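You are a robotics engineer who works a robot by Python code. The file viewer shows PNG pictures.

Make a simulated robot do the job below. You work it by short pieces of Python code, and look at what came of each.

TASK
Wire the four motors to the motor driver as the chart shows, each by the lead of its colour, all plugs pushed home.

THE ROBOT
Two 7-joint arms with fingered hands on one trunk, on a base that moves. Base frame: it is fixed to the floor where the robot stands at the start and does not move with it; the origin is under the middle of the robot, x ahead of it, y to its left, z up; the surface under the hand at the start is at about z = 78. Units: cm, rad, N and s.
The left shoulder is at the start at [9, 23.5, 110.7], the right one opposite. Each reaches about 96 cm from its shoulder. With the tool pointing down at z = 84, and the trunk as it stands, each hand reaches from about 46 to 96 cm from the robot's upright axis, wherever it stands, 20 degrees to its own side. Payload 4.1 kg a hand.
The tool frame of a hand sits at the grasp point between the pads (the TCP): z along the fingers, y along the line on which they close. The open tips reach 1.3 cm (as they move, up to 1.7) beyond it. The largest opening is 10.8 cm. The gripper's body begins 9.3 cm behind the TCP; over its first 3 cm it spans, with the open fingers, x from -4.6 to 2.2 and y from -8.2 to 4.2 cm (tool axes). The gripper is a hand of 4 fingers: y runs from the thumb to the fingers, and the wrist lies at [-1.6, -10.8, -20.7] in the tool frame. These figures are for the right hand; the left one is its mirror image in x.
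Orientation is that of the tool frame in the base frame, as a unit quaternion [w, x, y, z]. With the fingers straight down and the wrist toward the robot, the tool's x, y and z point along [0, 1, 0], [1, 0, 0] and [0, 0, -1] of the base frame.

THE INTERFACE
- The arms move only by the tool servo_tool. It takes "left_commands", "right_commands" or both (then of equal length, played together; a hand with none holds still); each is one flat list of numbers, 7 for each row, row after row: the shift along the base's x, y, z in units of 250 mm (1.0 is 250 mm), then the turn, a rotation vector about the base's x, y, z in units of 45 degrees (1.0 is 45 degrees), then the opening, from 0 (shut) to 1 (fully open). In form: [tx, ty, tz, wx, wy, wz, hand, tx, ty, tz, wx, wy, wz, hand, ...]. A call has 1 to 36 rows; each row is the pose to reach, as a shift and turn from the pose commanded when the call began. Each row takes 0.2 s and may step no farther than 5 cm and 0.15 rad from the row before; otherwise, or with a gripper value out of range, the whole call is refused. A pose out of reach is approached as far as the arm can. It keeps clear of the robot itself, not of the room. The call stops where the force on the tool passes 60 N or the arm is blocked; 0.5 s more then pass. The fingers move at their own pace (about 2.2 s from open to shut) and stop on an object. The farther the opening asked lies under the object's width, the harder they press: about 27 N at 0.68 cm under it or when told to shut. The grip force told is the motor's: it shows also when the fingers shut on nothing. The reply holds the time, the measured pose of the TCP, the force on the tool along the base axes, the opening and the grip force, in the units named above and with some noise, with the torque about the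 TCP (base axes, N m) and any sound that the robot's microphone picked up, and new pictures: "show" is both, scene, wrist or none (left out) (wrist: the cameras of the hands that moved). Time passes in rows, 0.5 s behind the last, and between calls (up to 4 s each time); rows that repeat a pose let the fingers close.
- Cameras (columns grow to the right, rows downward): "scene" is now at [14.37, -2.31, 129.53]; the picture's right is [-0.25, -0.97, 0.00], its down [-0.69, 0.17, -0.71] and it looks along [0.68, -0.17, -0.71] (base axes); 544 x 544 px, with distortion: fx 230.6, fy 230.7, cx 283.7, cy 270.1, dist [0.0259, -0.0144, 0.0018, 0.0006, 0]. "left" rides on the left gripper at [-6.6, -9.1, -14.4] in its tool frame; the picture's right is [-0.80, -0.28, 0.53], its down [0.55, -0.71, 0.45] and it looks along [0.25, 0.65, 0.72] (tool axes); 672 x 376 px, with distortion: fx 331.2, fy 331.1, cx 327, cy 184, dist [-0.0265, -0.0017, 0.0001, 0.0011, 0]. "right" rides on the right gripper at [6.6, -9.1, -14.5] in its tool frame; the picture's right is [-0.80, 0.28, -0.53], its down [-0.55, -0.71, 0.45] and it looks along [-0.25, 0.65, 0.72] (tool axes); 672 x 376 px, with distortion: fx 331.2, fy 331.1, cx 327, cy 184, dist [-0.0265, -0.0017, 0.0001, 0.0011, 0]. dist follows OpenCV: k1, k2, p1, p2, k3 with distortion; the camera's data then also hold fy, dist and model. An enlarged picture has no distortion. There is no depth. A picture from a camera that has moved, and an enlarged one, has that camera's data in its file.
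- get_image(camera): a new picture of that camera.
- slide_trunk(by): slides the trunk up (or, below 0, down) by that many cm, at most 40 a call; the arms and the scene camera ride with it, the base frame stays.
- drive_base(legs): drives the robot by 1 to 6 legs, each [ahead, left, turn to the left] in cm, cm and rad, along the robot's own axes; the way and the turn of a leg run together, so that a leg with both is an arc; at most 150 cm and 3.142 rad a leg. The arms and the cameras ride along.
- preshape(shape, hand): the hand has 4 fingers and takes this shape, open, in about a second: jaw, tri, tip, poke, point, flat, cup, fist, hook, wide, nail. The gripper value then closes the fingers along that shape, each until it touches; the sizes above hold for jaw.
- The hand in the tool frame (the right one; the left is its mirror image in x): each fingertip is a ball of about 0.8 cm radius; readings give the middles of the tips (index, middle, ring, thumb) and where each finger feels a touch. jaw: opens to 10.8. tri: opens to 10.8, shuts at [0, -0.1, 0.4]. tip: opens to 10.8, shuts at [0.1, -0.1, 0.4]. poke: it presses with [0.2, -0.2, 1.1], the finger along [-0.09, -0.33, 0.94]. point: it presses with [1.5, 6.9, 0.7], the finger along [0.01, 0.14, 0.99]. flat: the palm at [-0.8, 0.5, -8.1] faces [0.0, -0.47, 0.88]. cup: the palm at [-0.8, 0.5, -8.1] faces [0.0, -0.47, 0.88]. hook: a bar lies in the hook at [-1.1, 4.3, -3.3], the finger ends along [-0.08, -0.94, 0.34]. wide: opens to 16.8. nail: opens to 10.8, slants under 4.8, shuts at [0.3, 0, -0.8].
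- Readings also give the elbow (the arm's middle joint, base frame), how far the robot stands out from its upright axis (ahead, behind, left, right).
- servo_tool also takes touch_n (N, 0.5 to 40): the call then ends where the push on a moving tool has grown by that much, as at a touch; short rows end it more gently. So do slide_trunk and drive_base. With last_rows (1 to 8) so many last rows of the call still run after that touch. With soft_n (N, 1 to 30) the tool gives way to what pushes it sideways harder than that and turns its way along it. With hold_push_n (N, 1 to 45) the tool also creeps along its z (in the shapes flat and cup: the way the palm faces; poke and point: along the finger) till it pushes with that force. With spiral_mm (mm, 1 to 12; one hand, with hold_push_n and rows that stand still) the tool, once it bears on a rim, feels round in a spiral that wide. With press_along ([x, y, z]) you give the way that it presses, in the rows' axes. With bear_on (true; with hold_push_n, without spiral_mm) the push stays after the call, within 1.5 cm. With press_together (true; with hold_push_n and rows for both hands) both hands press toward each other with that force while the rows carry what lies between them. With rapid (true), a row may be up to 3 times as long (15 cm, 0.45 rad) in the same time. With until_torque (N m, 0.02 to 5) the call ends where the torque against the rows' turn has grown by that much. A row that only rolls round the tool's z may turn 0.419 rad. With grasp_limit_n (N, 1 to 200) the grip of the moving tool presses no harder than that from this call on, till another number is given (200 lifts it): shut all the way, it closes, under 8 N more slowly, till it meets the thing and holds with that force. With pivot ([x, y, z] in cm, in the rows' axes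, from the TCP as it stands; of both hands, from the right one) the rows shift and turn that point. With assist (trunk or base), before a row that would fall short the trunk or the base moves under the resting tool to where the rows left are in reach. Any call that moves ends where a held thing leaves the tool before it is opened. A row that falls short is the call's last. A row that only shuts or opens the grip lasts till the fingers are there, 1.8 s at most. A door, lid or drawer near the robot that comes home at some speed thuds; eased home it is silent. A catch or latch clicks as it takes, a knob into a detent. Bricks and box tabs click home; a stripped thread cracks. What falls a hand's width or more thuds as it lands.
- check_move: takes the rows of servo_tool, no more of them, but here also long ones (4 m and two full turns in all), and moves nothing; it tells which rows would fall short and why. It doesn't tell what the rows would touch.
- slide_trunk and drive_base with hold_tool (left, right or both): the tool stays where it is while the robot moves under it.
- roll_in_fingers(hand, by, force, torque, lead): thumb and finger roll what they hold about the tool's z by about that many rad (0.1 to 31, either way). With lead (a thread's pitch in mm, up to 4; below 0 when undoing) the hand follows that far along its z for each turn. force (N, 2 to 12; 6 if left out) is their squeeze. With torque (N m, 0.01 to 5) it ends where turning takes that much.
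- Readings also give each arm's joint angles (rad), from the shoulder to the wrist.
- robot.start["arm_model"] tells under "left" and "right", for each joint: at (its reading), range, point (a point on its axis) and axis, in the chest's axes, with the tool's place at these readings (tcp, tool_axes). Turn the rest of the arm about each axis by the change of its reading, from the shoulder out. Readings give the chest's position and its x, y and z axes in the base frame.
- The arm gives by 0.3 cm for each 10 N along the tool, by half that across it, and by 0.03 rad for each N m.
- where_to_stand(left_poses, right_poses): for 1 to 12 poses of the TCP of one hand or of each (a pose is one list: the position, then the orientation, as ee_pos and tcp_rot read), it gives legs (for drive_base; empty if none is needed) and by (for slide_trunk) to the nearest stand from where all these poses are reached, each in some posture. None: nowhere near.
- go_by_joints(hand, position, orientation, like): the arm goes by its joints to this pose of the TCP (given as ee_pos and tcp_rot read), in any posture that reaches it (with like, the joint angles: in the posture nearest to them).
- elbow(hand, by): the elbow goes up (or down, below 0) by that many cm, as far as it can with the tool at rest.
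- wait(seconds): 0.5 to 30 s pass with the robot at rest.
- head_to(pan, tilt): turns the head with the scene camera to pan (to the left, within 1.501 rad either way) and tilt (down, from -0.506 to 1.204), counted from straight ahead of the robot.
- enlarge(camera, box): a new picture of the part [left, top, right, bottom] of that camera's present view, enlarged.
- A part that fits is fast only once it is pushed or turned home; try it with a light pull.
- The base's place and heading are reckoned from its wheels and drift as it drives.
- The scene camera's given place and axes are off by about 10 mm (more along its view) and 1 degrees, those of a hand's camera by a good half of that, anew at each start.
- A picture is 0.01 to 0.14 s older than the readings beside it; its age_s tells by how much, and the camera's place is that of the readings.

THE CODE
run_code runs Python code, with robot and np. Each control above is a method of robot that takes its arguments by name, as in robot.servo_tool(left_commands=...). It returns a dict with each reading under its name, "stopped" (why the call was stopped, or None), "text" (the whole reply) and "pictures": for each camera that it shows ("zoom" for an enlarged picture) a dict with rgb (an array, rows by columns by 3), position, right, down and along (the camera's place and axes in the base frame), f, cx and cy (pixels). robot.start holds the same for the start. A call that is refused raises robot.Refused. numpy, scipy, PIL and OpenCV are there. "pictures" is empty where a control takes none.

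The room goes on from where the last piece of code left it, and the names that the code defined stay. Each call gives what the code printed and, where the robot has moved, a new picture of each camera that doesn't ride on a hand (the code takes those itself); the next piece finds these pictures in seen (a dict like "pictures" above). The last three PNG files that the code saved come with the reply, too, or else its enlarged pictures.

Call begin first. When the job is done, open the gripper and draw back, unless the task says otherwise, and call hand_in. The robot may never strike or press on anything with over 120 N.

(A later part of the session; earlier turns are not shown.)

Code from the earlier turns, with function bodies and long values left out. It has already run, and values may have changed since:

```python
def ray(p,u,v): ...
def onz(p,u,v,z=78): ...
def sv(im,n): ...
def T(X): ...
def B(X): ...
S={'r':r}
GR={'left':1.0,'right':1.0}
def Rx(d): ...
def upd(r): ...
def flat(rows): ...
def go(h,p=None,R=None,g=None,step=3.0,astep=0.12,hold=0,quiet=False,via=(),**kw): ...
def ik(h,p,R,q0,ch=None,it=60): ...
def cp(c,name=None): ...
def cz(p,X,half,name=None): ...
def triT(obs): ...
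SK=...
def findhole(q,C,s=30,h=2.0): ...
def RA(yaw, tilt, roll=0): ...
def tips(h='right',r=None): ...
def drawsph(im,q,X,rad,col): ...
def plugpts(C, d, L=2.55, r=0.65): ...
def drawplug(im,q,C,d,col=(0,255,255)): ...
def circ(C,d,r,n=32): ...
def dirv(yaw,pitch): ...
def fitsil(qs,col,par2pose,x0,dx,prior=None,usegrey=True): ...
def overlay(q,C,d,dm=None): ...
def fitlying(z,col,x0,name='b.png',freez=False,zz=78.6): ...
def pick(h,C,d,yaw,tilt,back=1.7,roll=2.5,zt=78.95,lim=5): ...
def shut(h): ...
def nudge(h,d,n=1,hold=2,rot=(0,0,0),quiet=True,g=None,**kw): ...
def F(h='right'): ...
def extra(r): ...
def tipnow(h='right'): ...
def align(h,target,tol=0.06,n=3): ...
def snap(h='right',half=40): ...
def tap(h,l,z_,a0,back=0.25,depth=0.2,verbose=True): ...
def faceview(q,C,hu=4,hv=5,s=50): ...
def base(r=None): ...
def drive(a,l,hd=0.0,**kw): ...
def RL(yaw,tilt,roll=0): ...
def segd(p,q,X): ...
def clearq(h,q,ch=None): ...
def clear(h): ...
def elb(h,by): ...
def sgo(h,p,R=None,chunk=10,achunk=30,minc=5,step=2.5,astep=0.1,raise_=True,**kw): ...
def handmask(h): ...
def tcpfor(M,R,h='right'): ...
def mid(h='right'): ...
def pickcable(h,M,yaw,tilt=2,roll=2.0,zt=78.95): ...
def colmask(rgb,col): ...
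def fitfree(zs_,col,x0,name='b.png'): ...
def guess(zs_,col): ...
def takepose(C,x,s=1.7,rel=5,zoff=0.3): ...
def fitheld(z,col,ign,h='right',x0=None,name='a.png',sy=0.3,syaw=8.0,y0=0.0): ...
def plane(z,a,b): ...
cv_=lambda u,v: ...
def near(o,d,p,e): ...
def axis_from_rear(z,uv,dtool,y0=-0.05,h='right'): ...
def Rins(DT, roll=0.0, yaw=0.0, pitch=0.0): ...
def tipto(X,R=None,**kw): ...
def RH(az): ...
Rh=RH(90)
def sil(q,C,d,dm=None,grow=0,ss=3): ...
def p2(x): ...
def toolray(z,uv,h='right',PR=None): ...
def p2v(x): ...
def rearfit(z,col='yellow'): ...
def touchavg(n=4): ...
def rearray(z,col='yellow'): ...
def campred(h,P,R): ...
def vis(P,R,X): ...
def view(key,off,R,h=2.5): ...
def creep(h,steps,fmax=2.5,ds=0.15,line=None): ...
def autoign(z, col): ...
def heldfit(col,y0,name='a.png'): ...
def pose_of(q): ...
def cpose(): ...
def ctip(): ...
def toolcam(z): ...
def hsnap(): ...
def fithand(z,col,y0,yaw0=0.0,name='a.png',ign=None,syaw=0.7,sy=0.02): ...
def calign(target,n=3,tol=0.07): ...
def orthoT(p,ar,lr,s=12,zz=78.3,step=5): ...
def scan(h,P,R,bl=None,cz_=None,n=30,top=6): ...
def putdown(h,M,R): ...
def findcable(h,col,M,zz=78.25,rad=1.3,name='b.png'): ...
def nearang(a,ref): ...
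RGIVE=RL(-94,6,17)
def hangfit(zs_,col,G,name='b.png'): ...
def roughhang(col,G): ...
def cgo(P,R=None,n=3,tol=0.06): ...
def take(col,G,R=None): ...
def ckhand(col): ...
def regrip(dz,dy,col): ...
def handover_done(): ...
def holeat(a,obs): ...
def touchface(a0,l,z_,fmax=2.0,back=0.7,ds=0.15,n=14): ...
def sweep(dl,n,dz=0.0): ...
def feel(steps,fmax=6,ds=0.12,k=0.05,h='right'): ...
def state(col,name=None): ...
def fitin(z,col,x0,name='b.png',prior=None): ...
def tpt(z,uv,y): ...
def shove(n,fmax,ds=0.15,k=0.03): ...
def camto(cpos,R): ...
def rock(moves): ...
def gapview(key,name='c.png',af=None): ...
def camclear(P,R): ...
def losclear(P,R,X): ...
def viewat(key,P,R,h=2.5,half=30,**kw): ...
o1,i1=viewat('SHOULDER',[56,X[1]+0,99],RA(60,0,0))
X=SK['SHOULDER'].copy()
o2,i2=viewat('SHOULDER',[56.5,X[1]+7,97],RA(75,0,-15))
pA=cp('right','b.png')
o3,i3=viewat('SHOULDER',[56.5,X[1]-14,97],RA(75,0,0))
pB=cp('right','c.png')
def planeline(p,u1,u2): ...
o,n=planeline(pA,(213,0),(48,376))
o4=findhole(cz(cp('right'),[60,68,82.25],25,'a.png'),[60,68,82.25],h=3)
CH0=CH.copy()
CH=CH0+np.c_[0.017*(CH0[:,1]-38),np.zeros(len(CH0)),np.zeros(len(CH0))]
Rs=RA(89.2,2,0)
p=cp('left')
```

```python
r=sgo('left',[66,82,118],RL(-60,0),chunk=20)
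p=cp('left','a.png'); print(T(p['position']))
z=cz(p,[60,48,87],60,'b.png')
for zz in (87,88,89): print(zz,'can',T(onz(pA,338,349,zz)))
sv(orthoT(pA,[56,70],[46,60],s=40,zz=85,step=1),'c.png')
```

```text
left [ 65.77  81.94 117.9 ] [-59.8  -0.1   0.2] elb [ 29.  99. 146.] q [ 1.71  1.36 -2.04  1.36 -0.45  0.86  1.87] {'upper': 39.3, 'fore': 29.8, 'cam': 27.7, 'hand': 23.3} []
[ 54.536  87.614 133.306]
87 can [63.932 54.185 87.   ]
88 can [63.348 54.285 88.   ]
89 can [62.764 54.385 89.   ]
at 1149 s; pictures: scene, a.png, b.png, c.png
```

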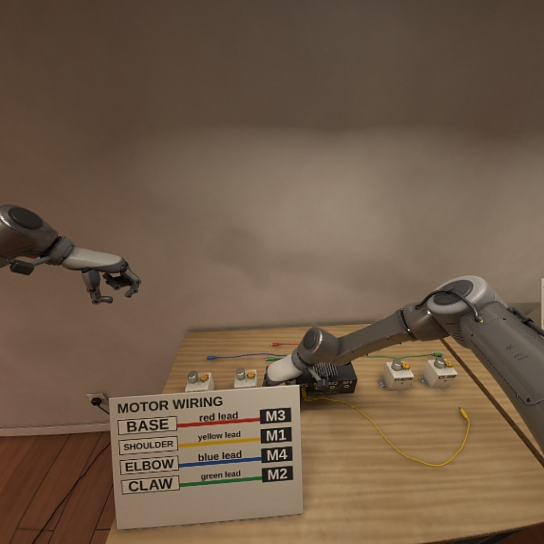

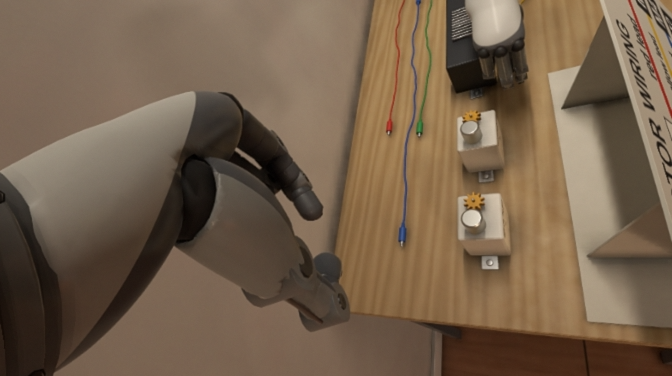

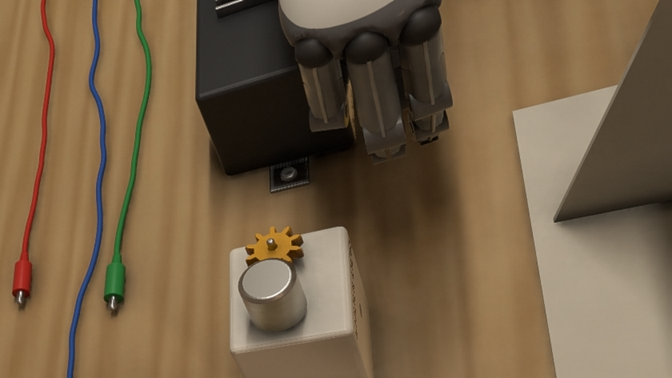

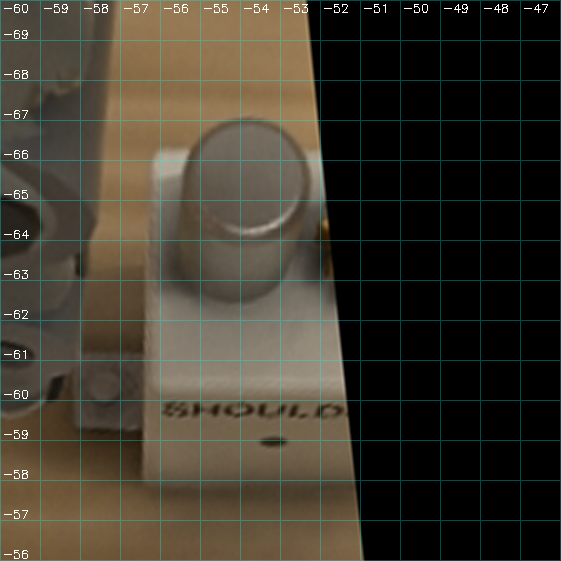

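```python
r=sgo('left',[64,70,120],RL(-60,0),chunk=20)
r=sgo('right',[56.9,46,84],Rs,touch_n=2,step=0.8,minc=0,raise_=False)
p=cp('left'); i1=cz(p,[54,44,92],110)['rgb']
r=sgo('right',[56.9,52.9,84],Rs,touch_n=2,step=0.8,minc=0,raise_=False)
p=cp('left'); i2=cz(p,[54,48,92],110)['rgb']; sv(i1,'a.png'); sv(i2,'b.png'); cp('right','c.png'); print(F())
```

```text
left [ 64.21  70.15 120.06] [-60.1   0.1   0. ] elb [ 31.  96. 150.] q [ 1.87  1.27 -2.1   1.57 -0.53  0.7   2.14] {'upper': 40.2, 'fore': 30.5, 'cam': 29.4, 'hand': 24.3} []
right [57.02 46.1  84.09] [89.3 -0.  -2.2] elb [ 45.  12. 126.] q [ 1.31  0.56 -2.05  1.36 -0.42  0.25  1.61] {'upper': 26.1, 'fore': 2.5, 'cam': 1.8, 'hand': 5.4} []
right [56.91 52.86 84.  ] [88.9  0.  -1.9] elb [ 46.  18. 126.] q [ 1.34  0.41 -2.06  1.26 -0.44  0.24  1.74] {'upper': 21.4, 'fore': 0.9, 'cam': 1.3, 'hand': 4.8} []
[-0.81  -0.154  0.5  ]
at 1156 s; pictures: scene, a.png, b.png, c.png
```

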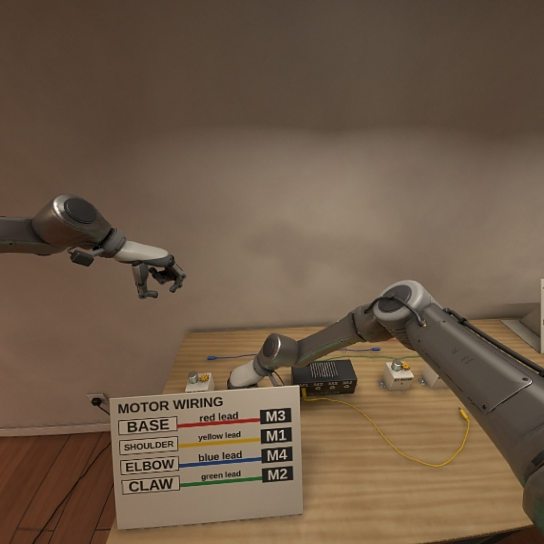

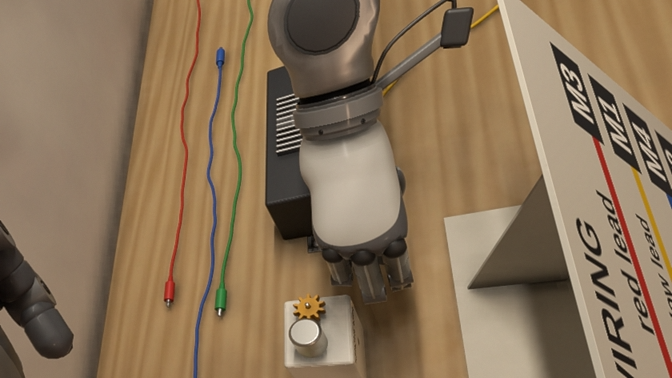

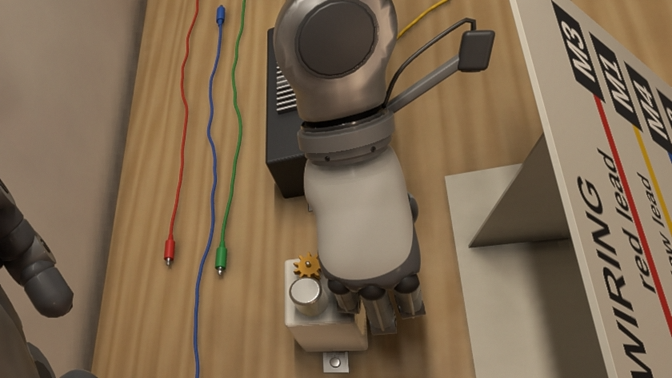

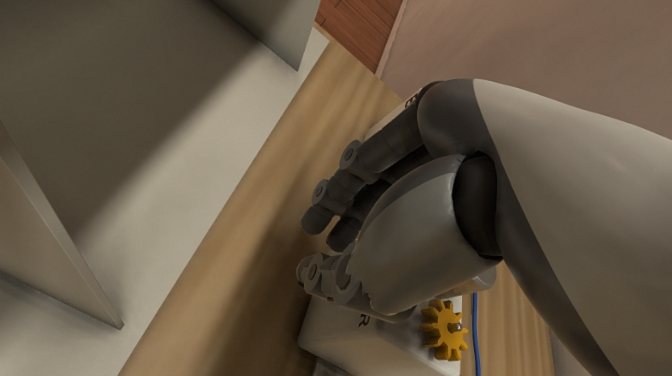

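```python
r=go('right',[56.9,52.9,82.7],Rs,touch_n=2,step=0.3,hold=2); 
for i in range(4):
    r=nudge('right',[0.3,0,0],hold=2); print(cpose()[0],F(),r.get('right_touch'))
    if np.linalg.norm(F())>2: break
p=cp('left'); cz(p,[60,54,86],35,'a.png'); cp('right','c.png')
```

```text
stopped: stopped in row 7 (right hand): the force on the tool changed by as much as was asked; the commanded pose now lies on the row's line, as far along as the tool got t 1158.1
  right P [56.81 53.07 82.69] ypr [89.5 -0.1 -2.1] F [ 0.2 -0.   1. ] Tq [-0.01 -0.05  0.02] w 1.0 g 0.1 elb [ 46.  18. 124.]
  >> left_mean force: [0.4, 0.54, 0.0]
  >> right_mean force: [-0.52, -0.55, 1.82]
  >> right_touch: [-, -, [-3.28, 2.72, -3.03], -]
  >> right joints allow a turn about the tool's z of: [3.316, -1.222]
  >> stopped in row 7 (right hand): the force on the tool changed by as much as was asked; the commanded pose now lies on the row's line, as far along as the tool got
[57.14  52.786 82.873] [0.026 0.42  0.98 ] [None, None, [-3.18, 2.62, -2.94], None]
[57.401 52.989 82.805] [-0.337 -0.057  0.53 ] [None, None, [-3.18, 2.73, -2.88], None]
[57.718 52.877 82.836] [-0.1    0.383  0.21 ] [None, None, [-3.32, 2.61, -2.88], None]
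[57.937 52.994 82.842] [0.415 0.104 0.22 ] [None, None, [-3.21, 2.65, -2.92], None]
at 1162 s; pictures: scene, a.png, c.png
```

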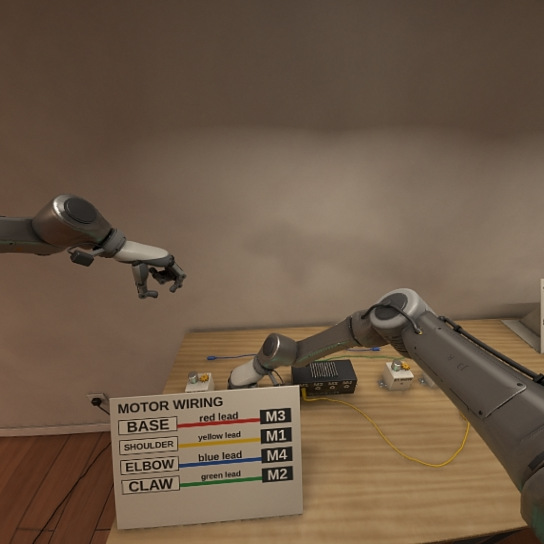

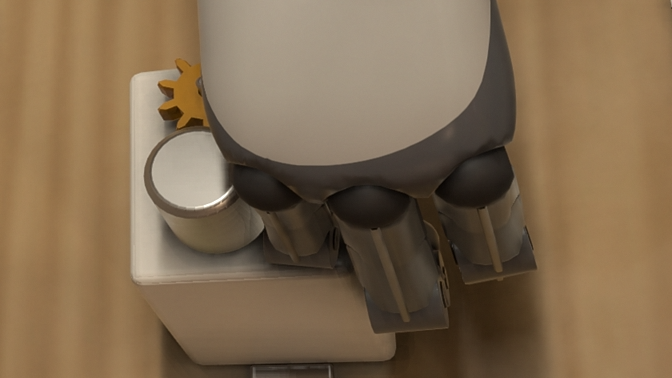

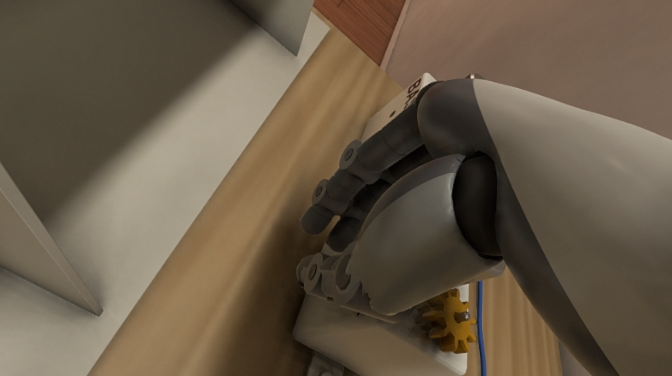

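```python
Rs10=Rx(10)@Rs
r=nudge('right',[-0.8,0,0.8],n=2,hold=1)
r=go('right',[57.1,52.9,83.5],Rs10,astep=0.05,touch_n=2,quiet=True)
r=go('right',[57.9,52.9,82.6],Rs10,step=0.3,touch_n=2,hold=2); print(clear('right'))
p=cp('left'); cz(p,[54,48,92],110,'a.png')
r=go('right',[57.0,52.9,84],Rs10,step=0.5,touch_n=3,quiet=True)
r=sgo('right',[56.9,42,85],Rs10,touch_n=3,step=1.0,minc=0,raise_=False)
r=sgo('right',[56.7,40,97],Rs,touch_n=4,minc=0,raise_=False)
r=sgo('right',[54,28,104],RA(90,0,0))
cp('right','b.png')
```

```text
stopped: None t 1165.2
  right P [57.83 52.94 82.44] ypr [89.5 -9.8 -1.9] F [-0.4  0.1  0.4] Tq [-0.03  0.02  0.  ] w 1.05 g 0.1 elb [ 43.  14. 119.]
  >> left_mean force: [-0.17, -0.6, 0.02]
  >> right_mean force: [0.29, 0.16, 0.04]
  >> right joints allow a turn about the tool's z of: [3.491, -1.222]
{'upper': 20.3, 'fore': 1.2, 'cam': 4.0, 'hand': 6.7}
right [56.91 41.95 84.96] [88.9 -9.8 -2.1] elb [ 41.   4. 122.] q [ 1.09  0.73 -1.79  1.39 -0.46  0.36  1.42] {'upper': 30.4, 'fore': 6.5, 'cam': 6.9, 'hand': 7.7} []
right [56.8  40.1  96.87] [89.1  0.1 -1.8] elb [ 44.   5. 137.] q [ 1.52  0.83 -2.07  1.63 -0.5   0.33  1.75] {'upper': 37.3, 'fore': 10.9, 'cam': 8.7, 'hand': 5.4} []
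right [ 54.1   28.13 103.89] [90.1 -0.2  0.5] elb [ 37.  -5. 142.] q [ 1.58  1.16 -2.07  1.78 -0.52  0.54  1.66] {'upper': 44.0, 'fore': 22.3, 'cam': 22.6, 'hand': 9.8} []
at 1180 s; pictures: scene, a.png, b.png
```

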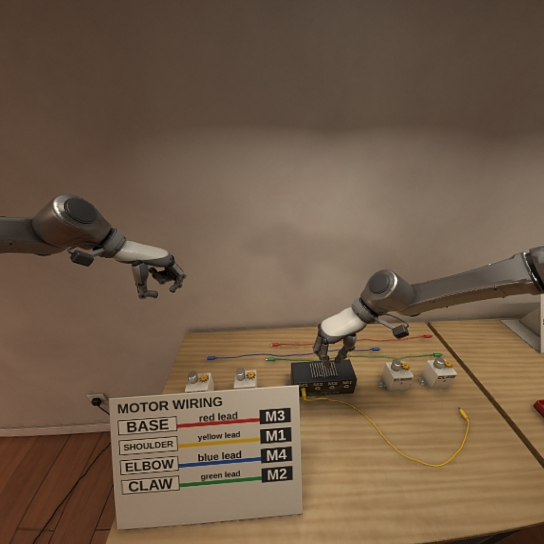

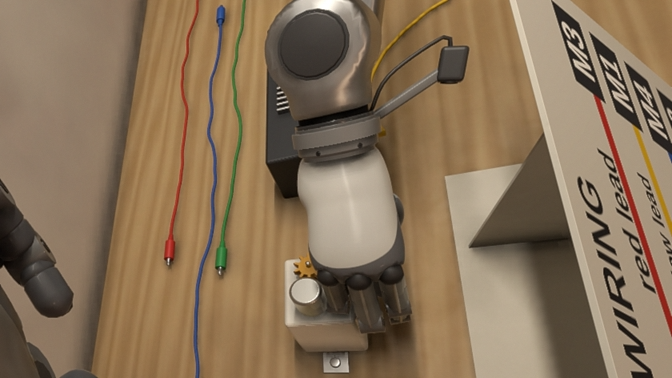

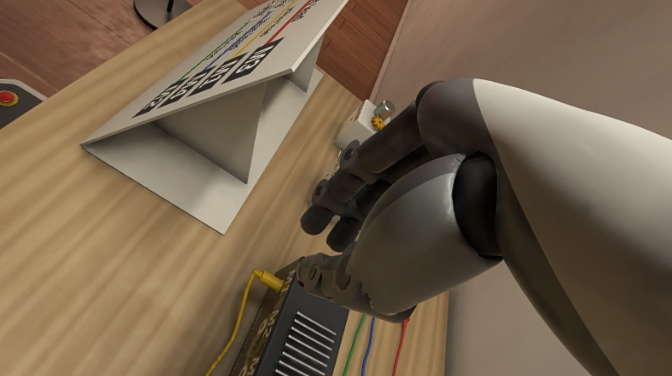

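```python
r=sgo('right',[52,18,108],RA(90,0,0),chunk=20)
r=sgo('left',[54,75,126],RL(-50,0),chunk=20)
r=drive(-2,7,0.03)
r=sgo('left',[47,8,104],RL(-60,0),chunk=15)
p=cp('left','a.png'); sv(orthoT(p,[34,58],[-12,12],s=25,step=2),'b.png')
```

```text
right [ 51.83  18.05 107.98] [90.   0.1 -0.1] elb [ 29. -10. 144.] q [ 1.6   1.43 -2.07  1.82 -0.55  0.73  1.56] {'upper': 46.6, 'fore': 31.9, 'cam': 33.4, 'hand': 19.0} []
left [ 54.19  74.83 126.02] [-50.    0.1   0. ] elb [ 20. 101. 152.] q [ 2.1   1.6  -2.17  1.86 -0.82  0.74  2.52] {'upper': 44.9, 'fore': 34.6, 'cam': 35.5, 'hand': 25.6} []
stopped: None t 1186.0
  left P [ 52.53  37.68 126.02] ypr [-50.1   0.   -0.1] F [0.5 0.2 0.3] Tq [-0.02 -0.03 -0.03] w 2.4 g 0.0 elb [ 18.  64. 152.]
  right P [ 50.   -19.17 108.16] ypr [89.9  0.2 -0. ] F [-0.7  0.5 -0.6] Tq [-0.03  0.02  0.  ] w 1.05 g 0.0 elb [ 27. -48. 144.]
base [-1.959  7.402  0.007]
left [ 46.91   7.86 103.9 ] [-60.4   0.1   0.1] elb [ 41.  36. 153.] q [ 2.04  0.6  -2.5   2.06 -0.57 -0.3   2.64] {'upper': 39.5, 'fore': 21.3, 'cam': 29.5, 'hand': 23.8} []
at 1191 s; pictures: scene, a.png, b.png
```

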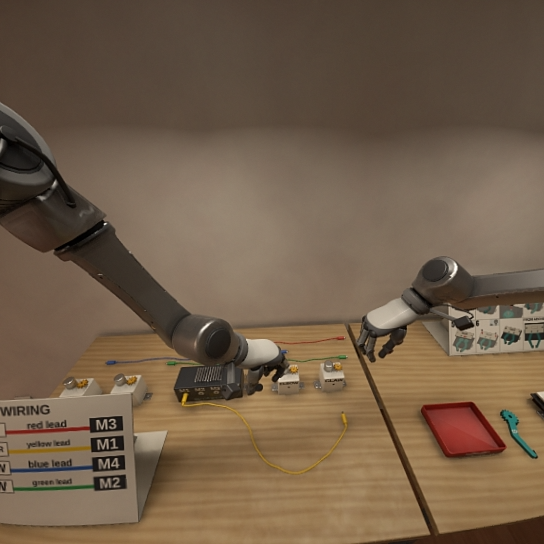

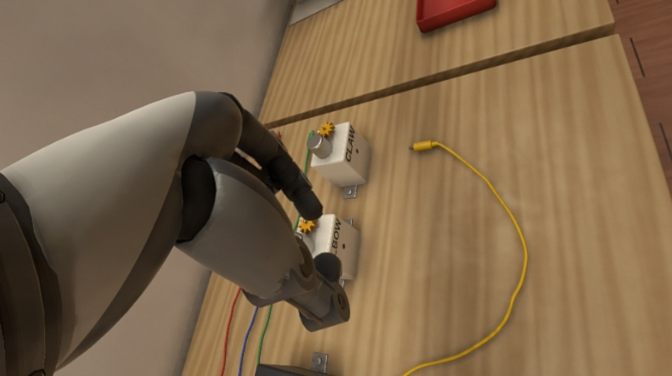

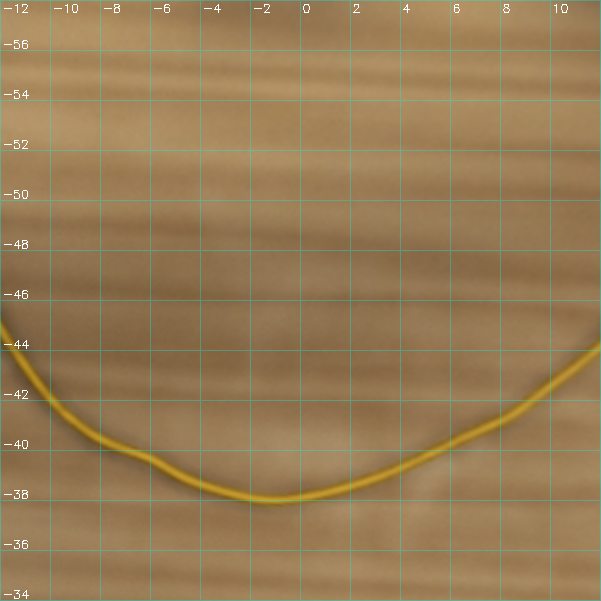

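```python
r=sgo('right',[46,-38,106],RA(90,0,0),chunk=20)
r=sgo('left',[44,-8,92],RL(-105,0),chunk=15)
p=cp('left','a.png'); sv(orthoT(p,[36,58],[-24,-2],s=28,step=2),'b.png')
```

```text
right [ 45.93 -37.95 106.1 ] [89.8  0.1 -0.1] elb [ 18. -52. 143.] q [ 1.41  1.67 -2.03  1.61 -0.49  1.02  1.17] {'upper': 74.6, 'fore': 82.0, 'cam': 85.6, 'hand': 72.0} []
left [44.03 -8.09 91.81] [-105.2    0.2   -0.1] elb [ 45.  30. 131.] q [ 1.52  0.3  -2.    1.44 -0.7   0.34  2.01] {'upper': 20.4, 'fore': 19.2, 'cam': 33.8, 'hand': 32.6} []
at 1197 s; pictures: scene, a.png, b.png
```

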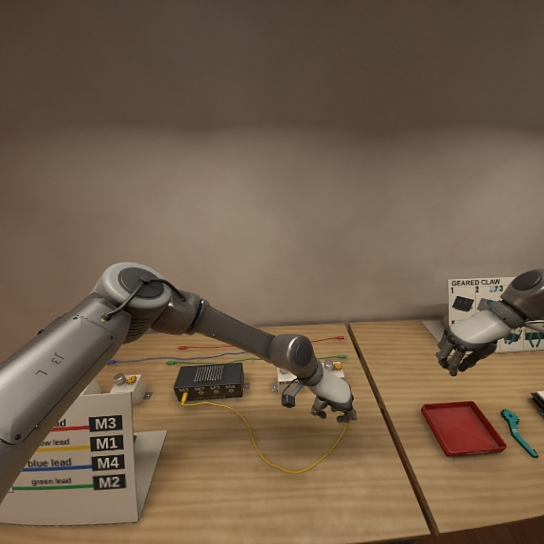

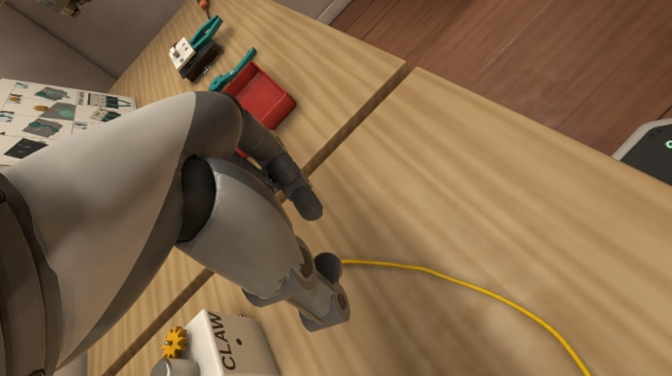

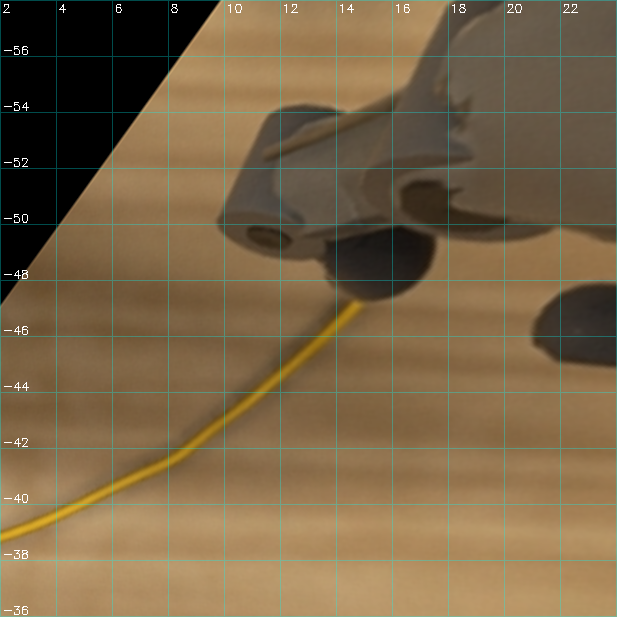

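```python
r=sgo('left',[53,-13,95],RL(-115,0),chunk=15)
p=cp('left','a.png'); sv(orthoT(p,[40,58],[-24,-6],s=34,step=1),'b.png')
```

```text
left [ 52.96 -12.73  95.01] [-115.2   -0.1    0. ] elb [ 44.  24. 128.] q [ 1.46  0.14 -1.83  0.94 -0.6   0.8   1.7 ] {'upper': 19.9, 'fore': 19.9, 'cam': 37.6, 'hand': 40.2} []
at 1199 s; pictures: scene, a.png, b.png
```

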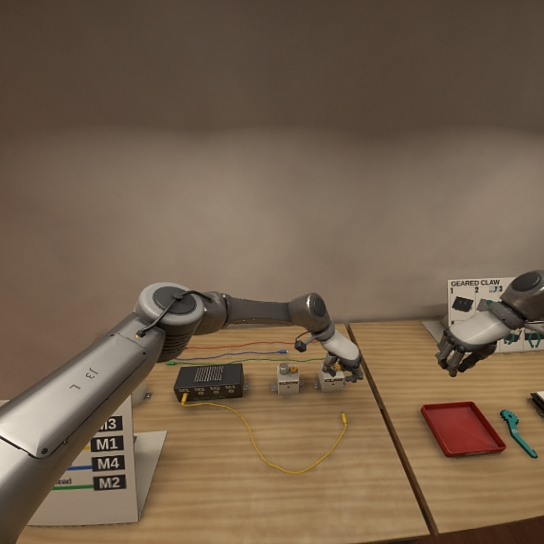

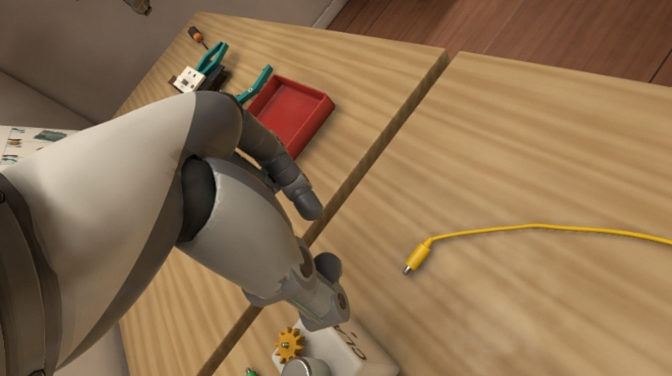

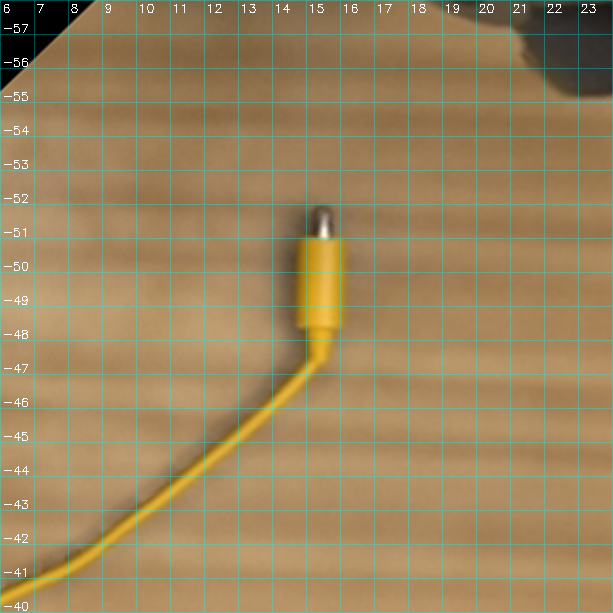

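```python
c,ang=findcable('left','yellow',[44.5,-12.0],name='b.png')
yaw=nearang(ang,-50)-90; print(yaw)
print(ik('left',tcpfor([c[0],c[1],78.9],RL(yaw,2,2),'left'),RL(yaw,2,2),S['r']['left_joint angles']))
r=sgo('left',[c[0],c[1],86],RL(yaw,2,2),chunk=15)
c,ang=findcable('left','yellow',c,name='b.png')
pickcable('left',c,yaw)
r=nudge('left',[0,0,5],n=6,hold=1)
cp('left','a.png')
```

```text
cable at [ 44.458 -12.05 ] dir 129.4 width 0.44
-140.60578864097914
[ 1.137 -0.114 -1.901  0.532 -0.639  1.027  1.106]
left [ 44.56 -12.05  86.15] [-140.7   -2.2    1.8] elb [ 42.  22. 121.] q [ 1.3   0.04 -1.85  0.88 -0.67  0.95  1.29] {'upper': 16.2, 'fore': 16.2, 'cam': 35.7, 'hand': 39.6} []
cable at [ 44.571 -11.979] dir 128.7 width 0.46
stopped: stopped in row 6 (left hand): the force on the tool changed by as much as was asked; the commanded pose now lies on the row's line, as far along as the tool got t 1206.0
  left P [ 44.78 -12.11  78.07] ypr [-140.6   -2.     2. ] F [-0.1  0.9  0.5] Tq [-0.01  0.   -0.01] w 2.03 g 0.1 elb [ 37.  19. 115.]
  >> left joints allow a turn about the tool's z of: [0.175, -2.618]
  >> stopped in row 6 (left hand): the force on the tool changed by as much as was asked; the commanded pose now lies on the row's line, as far along as the tool got
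[ 44.69  -11.952  78.864] [[ 43.255 -13.054  78.944]
 [ 46.163 -10.761  78.94 ]] {'upper': 16.8, 'fore': 16.8, 'cam': 36.1, 'hand': 40.0}
stopped: None t 1208.5
  left P [ 44.8  -12.17  78.3 ] ypr [-140.4   -2.2    2.1] F [-0.6 -0.4  3.3] Tq [ 0.04 -0.01  0.02] w 0.0 g 5.2 elb [ 37.  19. 115.]
  >> left_mean force: [-1.31, -0.43, 3.45]
  >> left_touch: [[-0.7, 0.52, 0.25], -, -, [-0.75, -0.14, 0.09]]
  >> right_mean force: [0.1, -0.16, -0.06]
  >> left joints allow a turn about the tool's z of: [0.175, -2.618]
[ 44.707 -12.008  79.093] [[-0.33, 0.69, -0.7], [0.91, -0.31, -6.1], [2.69, -0.6, -6.87], [-0.19, -0.57, -0.81]]
at 1210 s; pictures: scene, b.png, a.png
```

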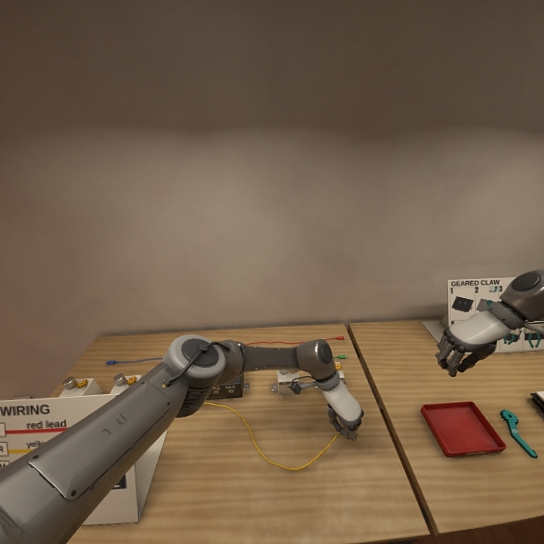

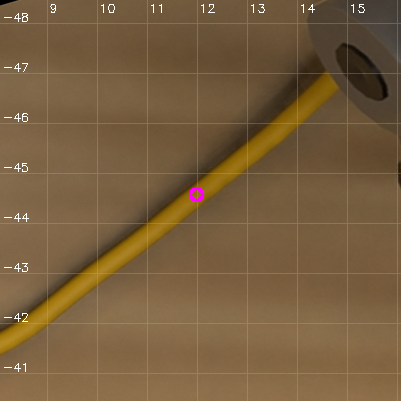

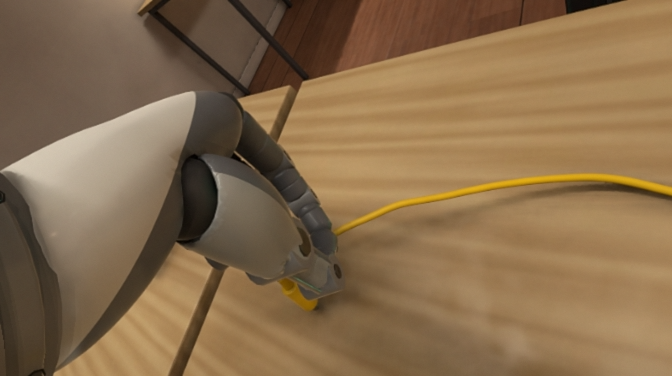

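```python
r=nudge('left',[0,0,5],n=4,hold=0)
r=sgo('left',[42,0,98.4],RGIVE,step=1.5)
r=go('right',g=0.25,hold=1,quiet=True)
r=sgo('right',[46,-16,95],Rh,achunk=30)
r=sgo('right',[45,-7,92],Rh)
G=roughhang('yellow',[46,0.3,94.8])
cp('right','a.png')
```

```text
left [42.24  0.08 98.64] [-95.9 -16.6   5.9] elb [ 42.  46. 130.] q [ 1.36  0.72 -1.89  1.88 -0.79  0.03  1.9 ] {'upper': 19.0, 'fore': 12.6, 'cam': 25.1, 'hand': 20.1} []
right [ 45.94 -15.75  95.03] [-0.1  0.3 90.2] elb [ 23. -49. 123.] q [ 0.71  1.22 -1.86  1.86  1.18  0.99  1.31] {'upper': 71.1, 'fore': 67.2, 'cam': 68.0, 'hand': 57.4} []
right [45.03 -7.09 91.93] [ 0.  -0.  89.8] elb [ 25. -46. 119.] q [ 0.67  1.06 -1.79  1.89  1.32  0.9   1.08] {'upper': 69.8, 'fore': 58.6, 'cam': 59.3, 'hand': 48.9} []
hang [46.596 -0.191 93.988] 2.9
at 1225 s; pictures: scene, b.png, a.png
```

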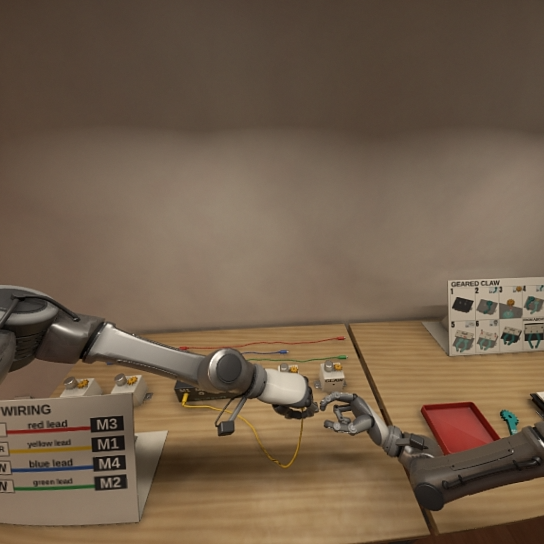

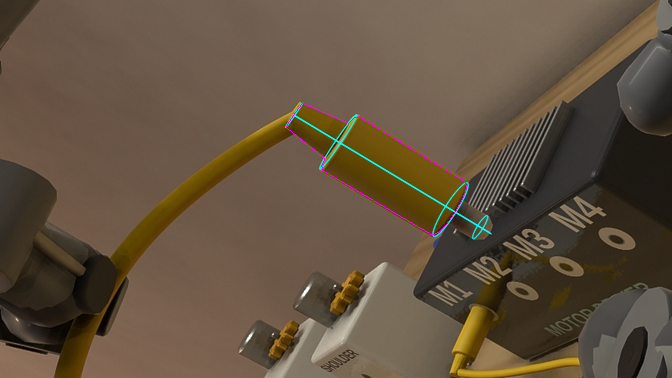

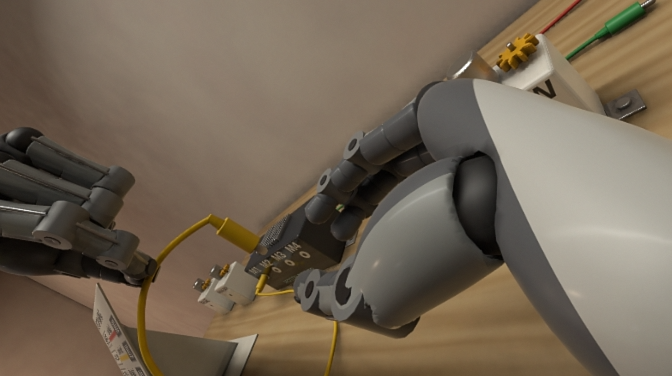

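```python
G,Pg=take('yellow',G)
x,X,im=ckhand('yellow'); sv(im,'a.png'); print(S['r'].get('right_touch'),S['r']['right_fingertips'])
```

```text
hang [46.245 -0.669 94.101] 25.0
hang [46.413 -0.407 94.073] 3.3
hang [46.211 -0.75  94.067] 23.3
at [46.267 -0.863 95.668] want [46.345 -0.999 95.521]
front in tool: by size [-1.594  0.009  0.532] on y plane [-1.527 -0.1    0.354] 8.8
None [[1.02, 2.12, 0.43], [-0.86, 2.05, 0.45], [-2.62, -0.77, -5.98], [-0.02, -2.19, 0.33]]
at 1233 s; pictures: scene, a.png
```

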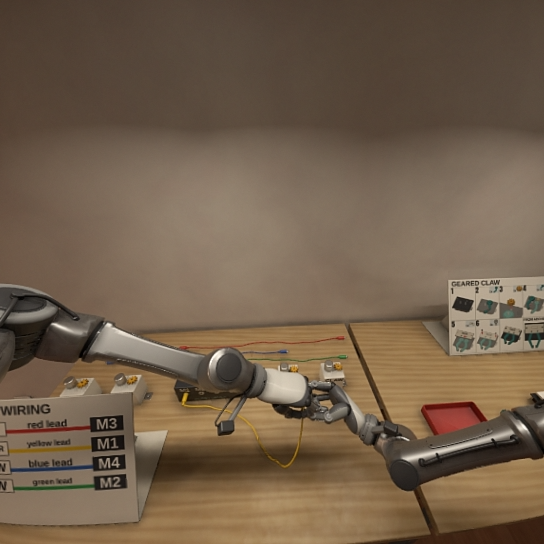

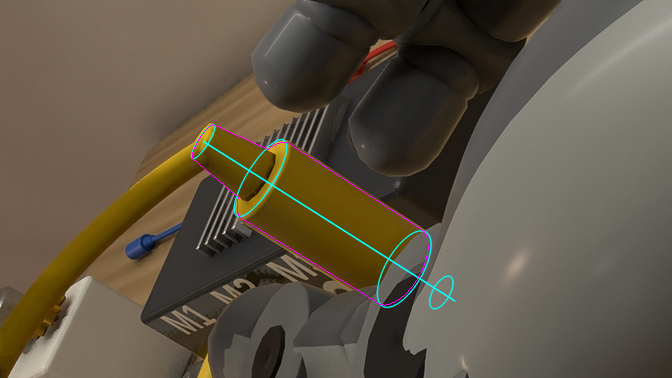

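```python
P,R=cpose()
nudge('right',R@np.array([-0.1,0.0,-0.15]),hold=3); upd(robot.wait(seconds=0.7))
x,X,im=ckhand('yellow')
go('right',g=0.0,hold=5,grasp_limit_n=6,quiet=True); A=touchavg(3); z=hsnap(); sv(np.hstack([im,z['rgb']]),'a.png')
```

```text
front in tool: by size [-1.525  0.052  0.689] on y plane [-1.432 -0.1    0.44 ] 9.9
touch idx/mid/thumb [[0.88, 0.53, 0.29], [-1.02, 0.53, 0.31], [0.01, -0.78, 0.3]] w 0.85 g 6.1
at 1239 s; pictures: scene, a.png
```

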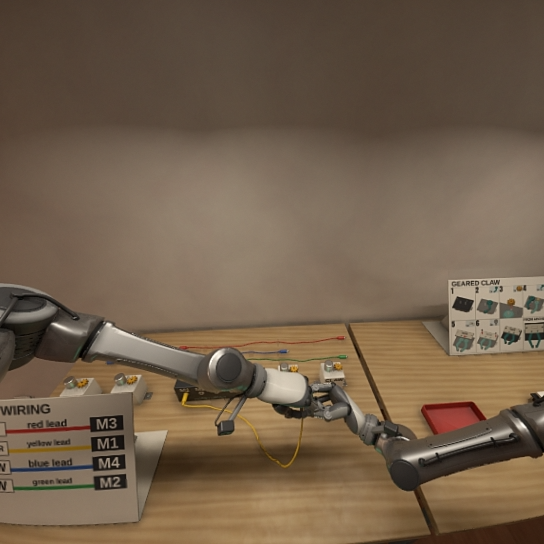

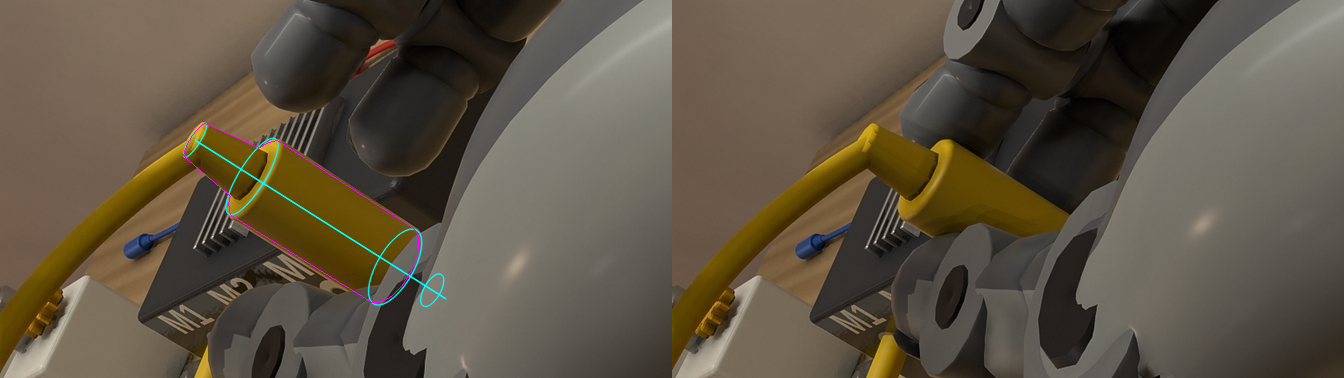

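```python
A=regrip(0.12,0.0,'yellow')
```

```text
[-0.008 -0.04   0.08 ]
front in tool: by size [-1.608  0.136  0.983] on y plane [-1.463 -0.1    0.592] 11.7
touch idx/mid/thumb [[0.97, 0.51, 0.5], [-0.9, 0.39, 0.51], [0.04, -0.77, 0.42]] w 1.02 g 5.9
at 1246 s; pictures: scene, a.png
```

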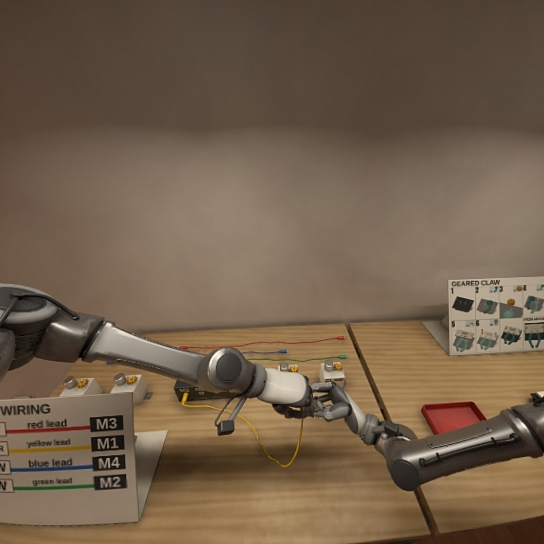

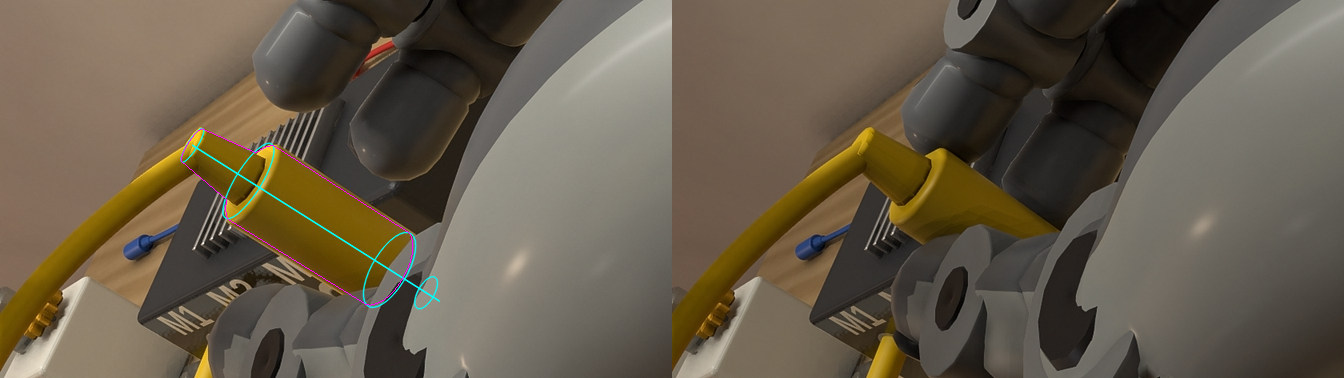

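```python
A=regrip(-0.08,0.0,'yellow')
```

```text
[0.001 0.    0.   ]
front in tool: by size [-1.574  0.088  0.9  ] on y plane [-1.459 -0.1    0.589] 10.9
touch idx/mid/thumb [[0.97, 0.6, 0.57], [-0.9, 0.49, 0.38], [0.02, -0.71, 0.38]] w 0.83 g 6.0
at 1254 s; pictures: scene, a.png
```

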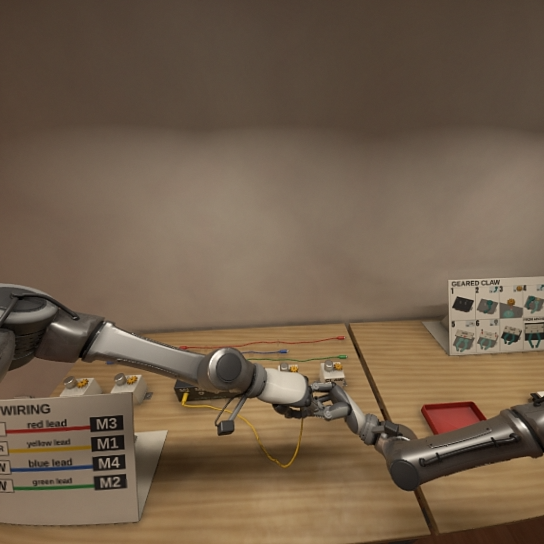

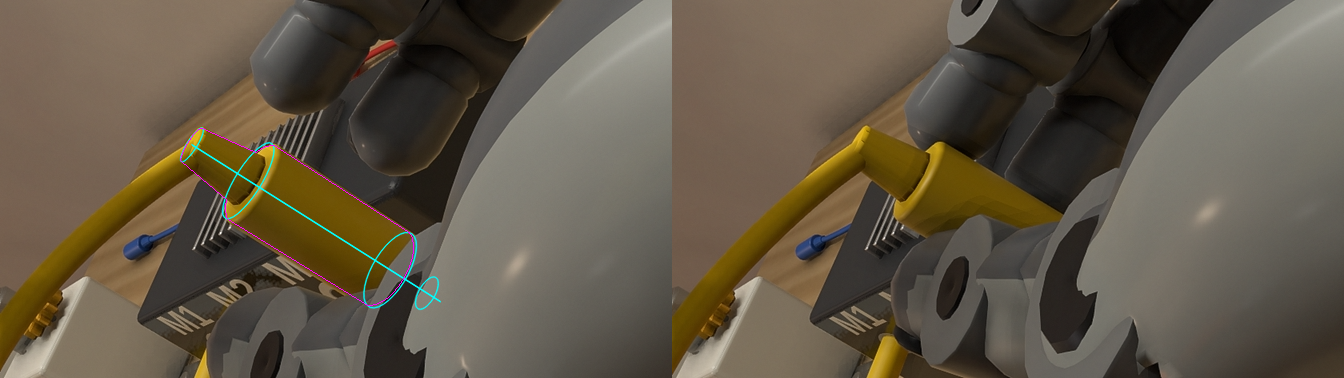

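```python
A=regrip(-0.1,0.0,'yellow')
```

```text
[-0.036 -0.062  0.035]
front in tool: by size [-1.563  0.044  0.557] on y plane [-1.474 -0.1    0.323] 7.9
touch idx/mid/thumb [[1.02, 0.49, 0.41], [-0.91, 0.48, 0.28], [-0.02, -0.69, 0.22]] w 0.58 g 6.5
at 1261 s; pictures: scene, a.png
```

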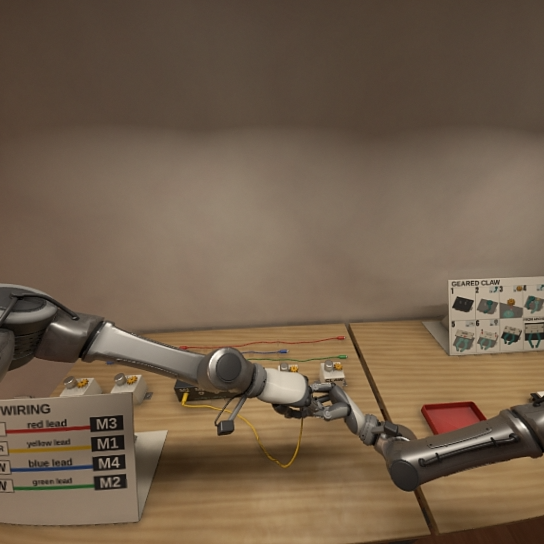

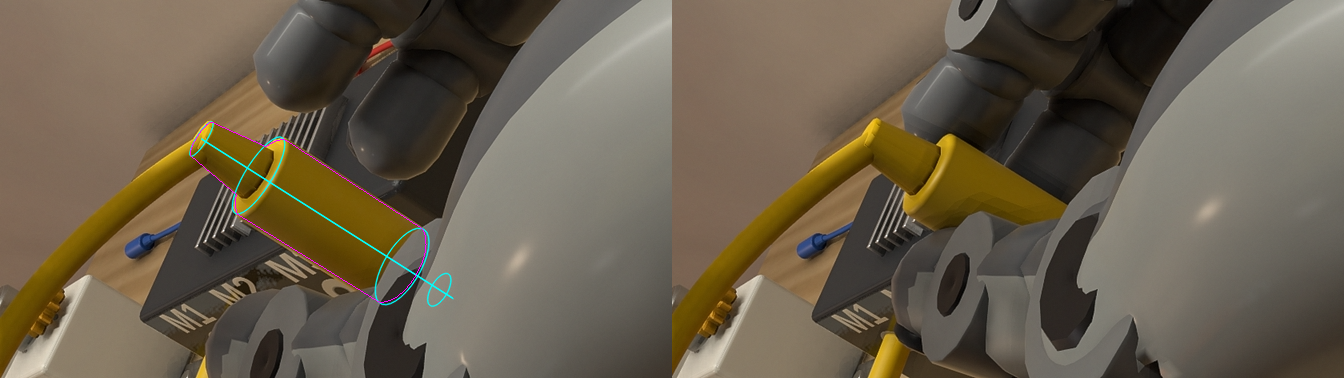

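```python
import io,contextlib
def quiet(f,*a,**k):
    with contextlib.redirect_stdout(io.StringIO()): return f(*a,**k)
def dither(d,w,hold=3,h='right'):
    # reach the shift d by way of a small detour w, so that the joints don't stick
    d=np.array(d,float); w=np.array(w,float)
    rows=[list(B(v)/25)+[0,0,0,GR[h]] for v in (d+w,d+w,d-0.5*w,d)+(d,)*hold]
    r=upd(robot.servo_tool(**{h+'_commands':flat(rows)}))
    if r['stopped']: print('STOP',r['stopped'])
    return r
def autogrip(col,zt=0.49,xt=-1.42,n=6):
    if GR['right']<0.2: go('right',g=0.25,hold=3,quiet=True)
    for i in range(n):
        upd(robot.wait(seconds=0.6)); x,X,im=quiet(ckhand,col); ez=X[2]-zt; ex=X[0]-xt; print('size',x.round(2),'plane',X.round(2))
        if abs(ez)<0.05 and abs(ex)<0.1: break
        if max(abs(ez),abs(ex))>0.8: print('far off'); sv(im,'a.png'); return None
        P,R=cpose(); dither(R@np.array([ex*0.8,0,ez*0.8]),R@np.array([0,0,-0.4]))
    go('right',g=0.0,hold=5,grasp_limit_n=6,quiet=True); A=touchavg(3); z=hsnap(); sv(np.hstack([im,z['rgb']]),'a.png'); return A
A=autogrip('yellow')
```

```text
size [-1.54  0.03  0.55] plane [-1.46 -0.1   0.33]
size [-1.72  0.41  1.57] plane [-1.42 -0.1   0.73]
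size [-1.52  0.08  0.75] plane [-1.41 -0.1   0.45]
touch idx/mid/thumb [[1.04, 0.36, 0.44], [-0.88, 0.42, 0.32], [0.0, -0.9, 0.21]] w 0.84 g 5.9
at 1272 s; pictures: scene, a.png
```

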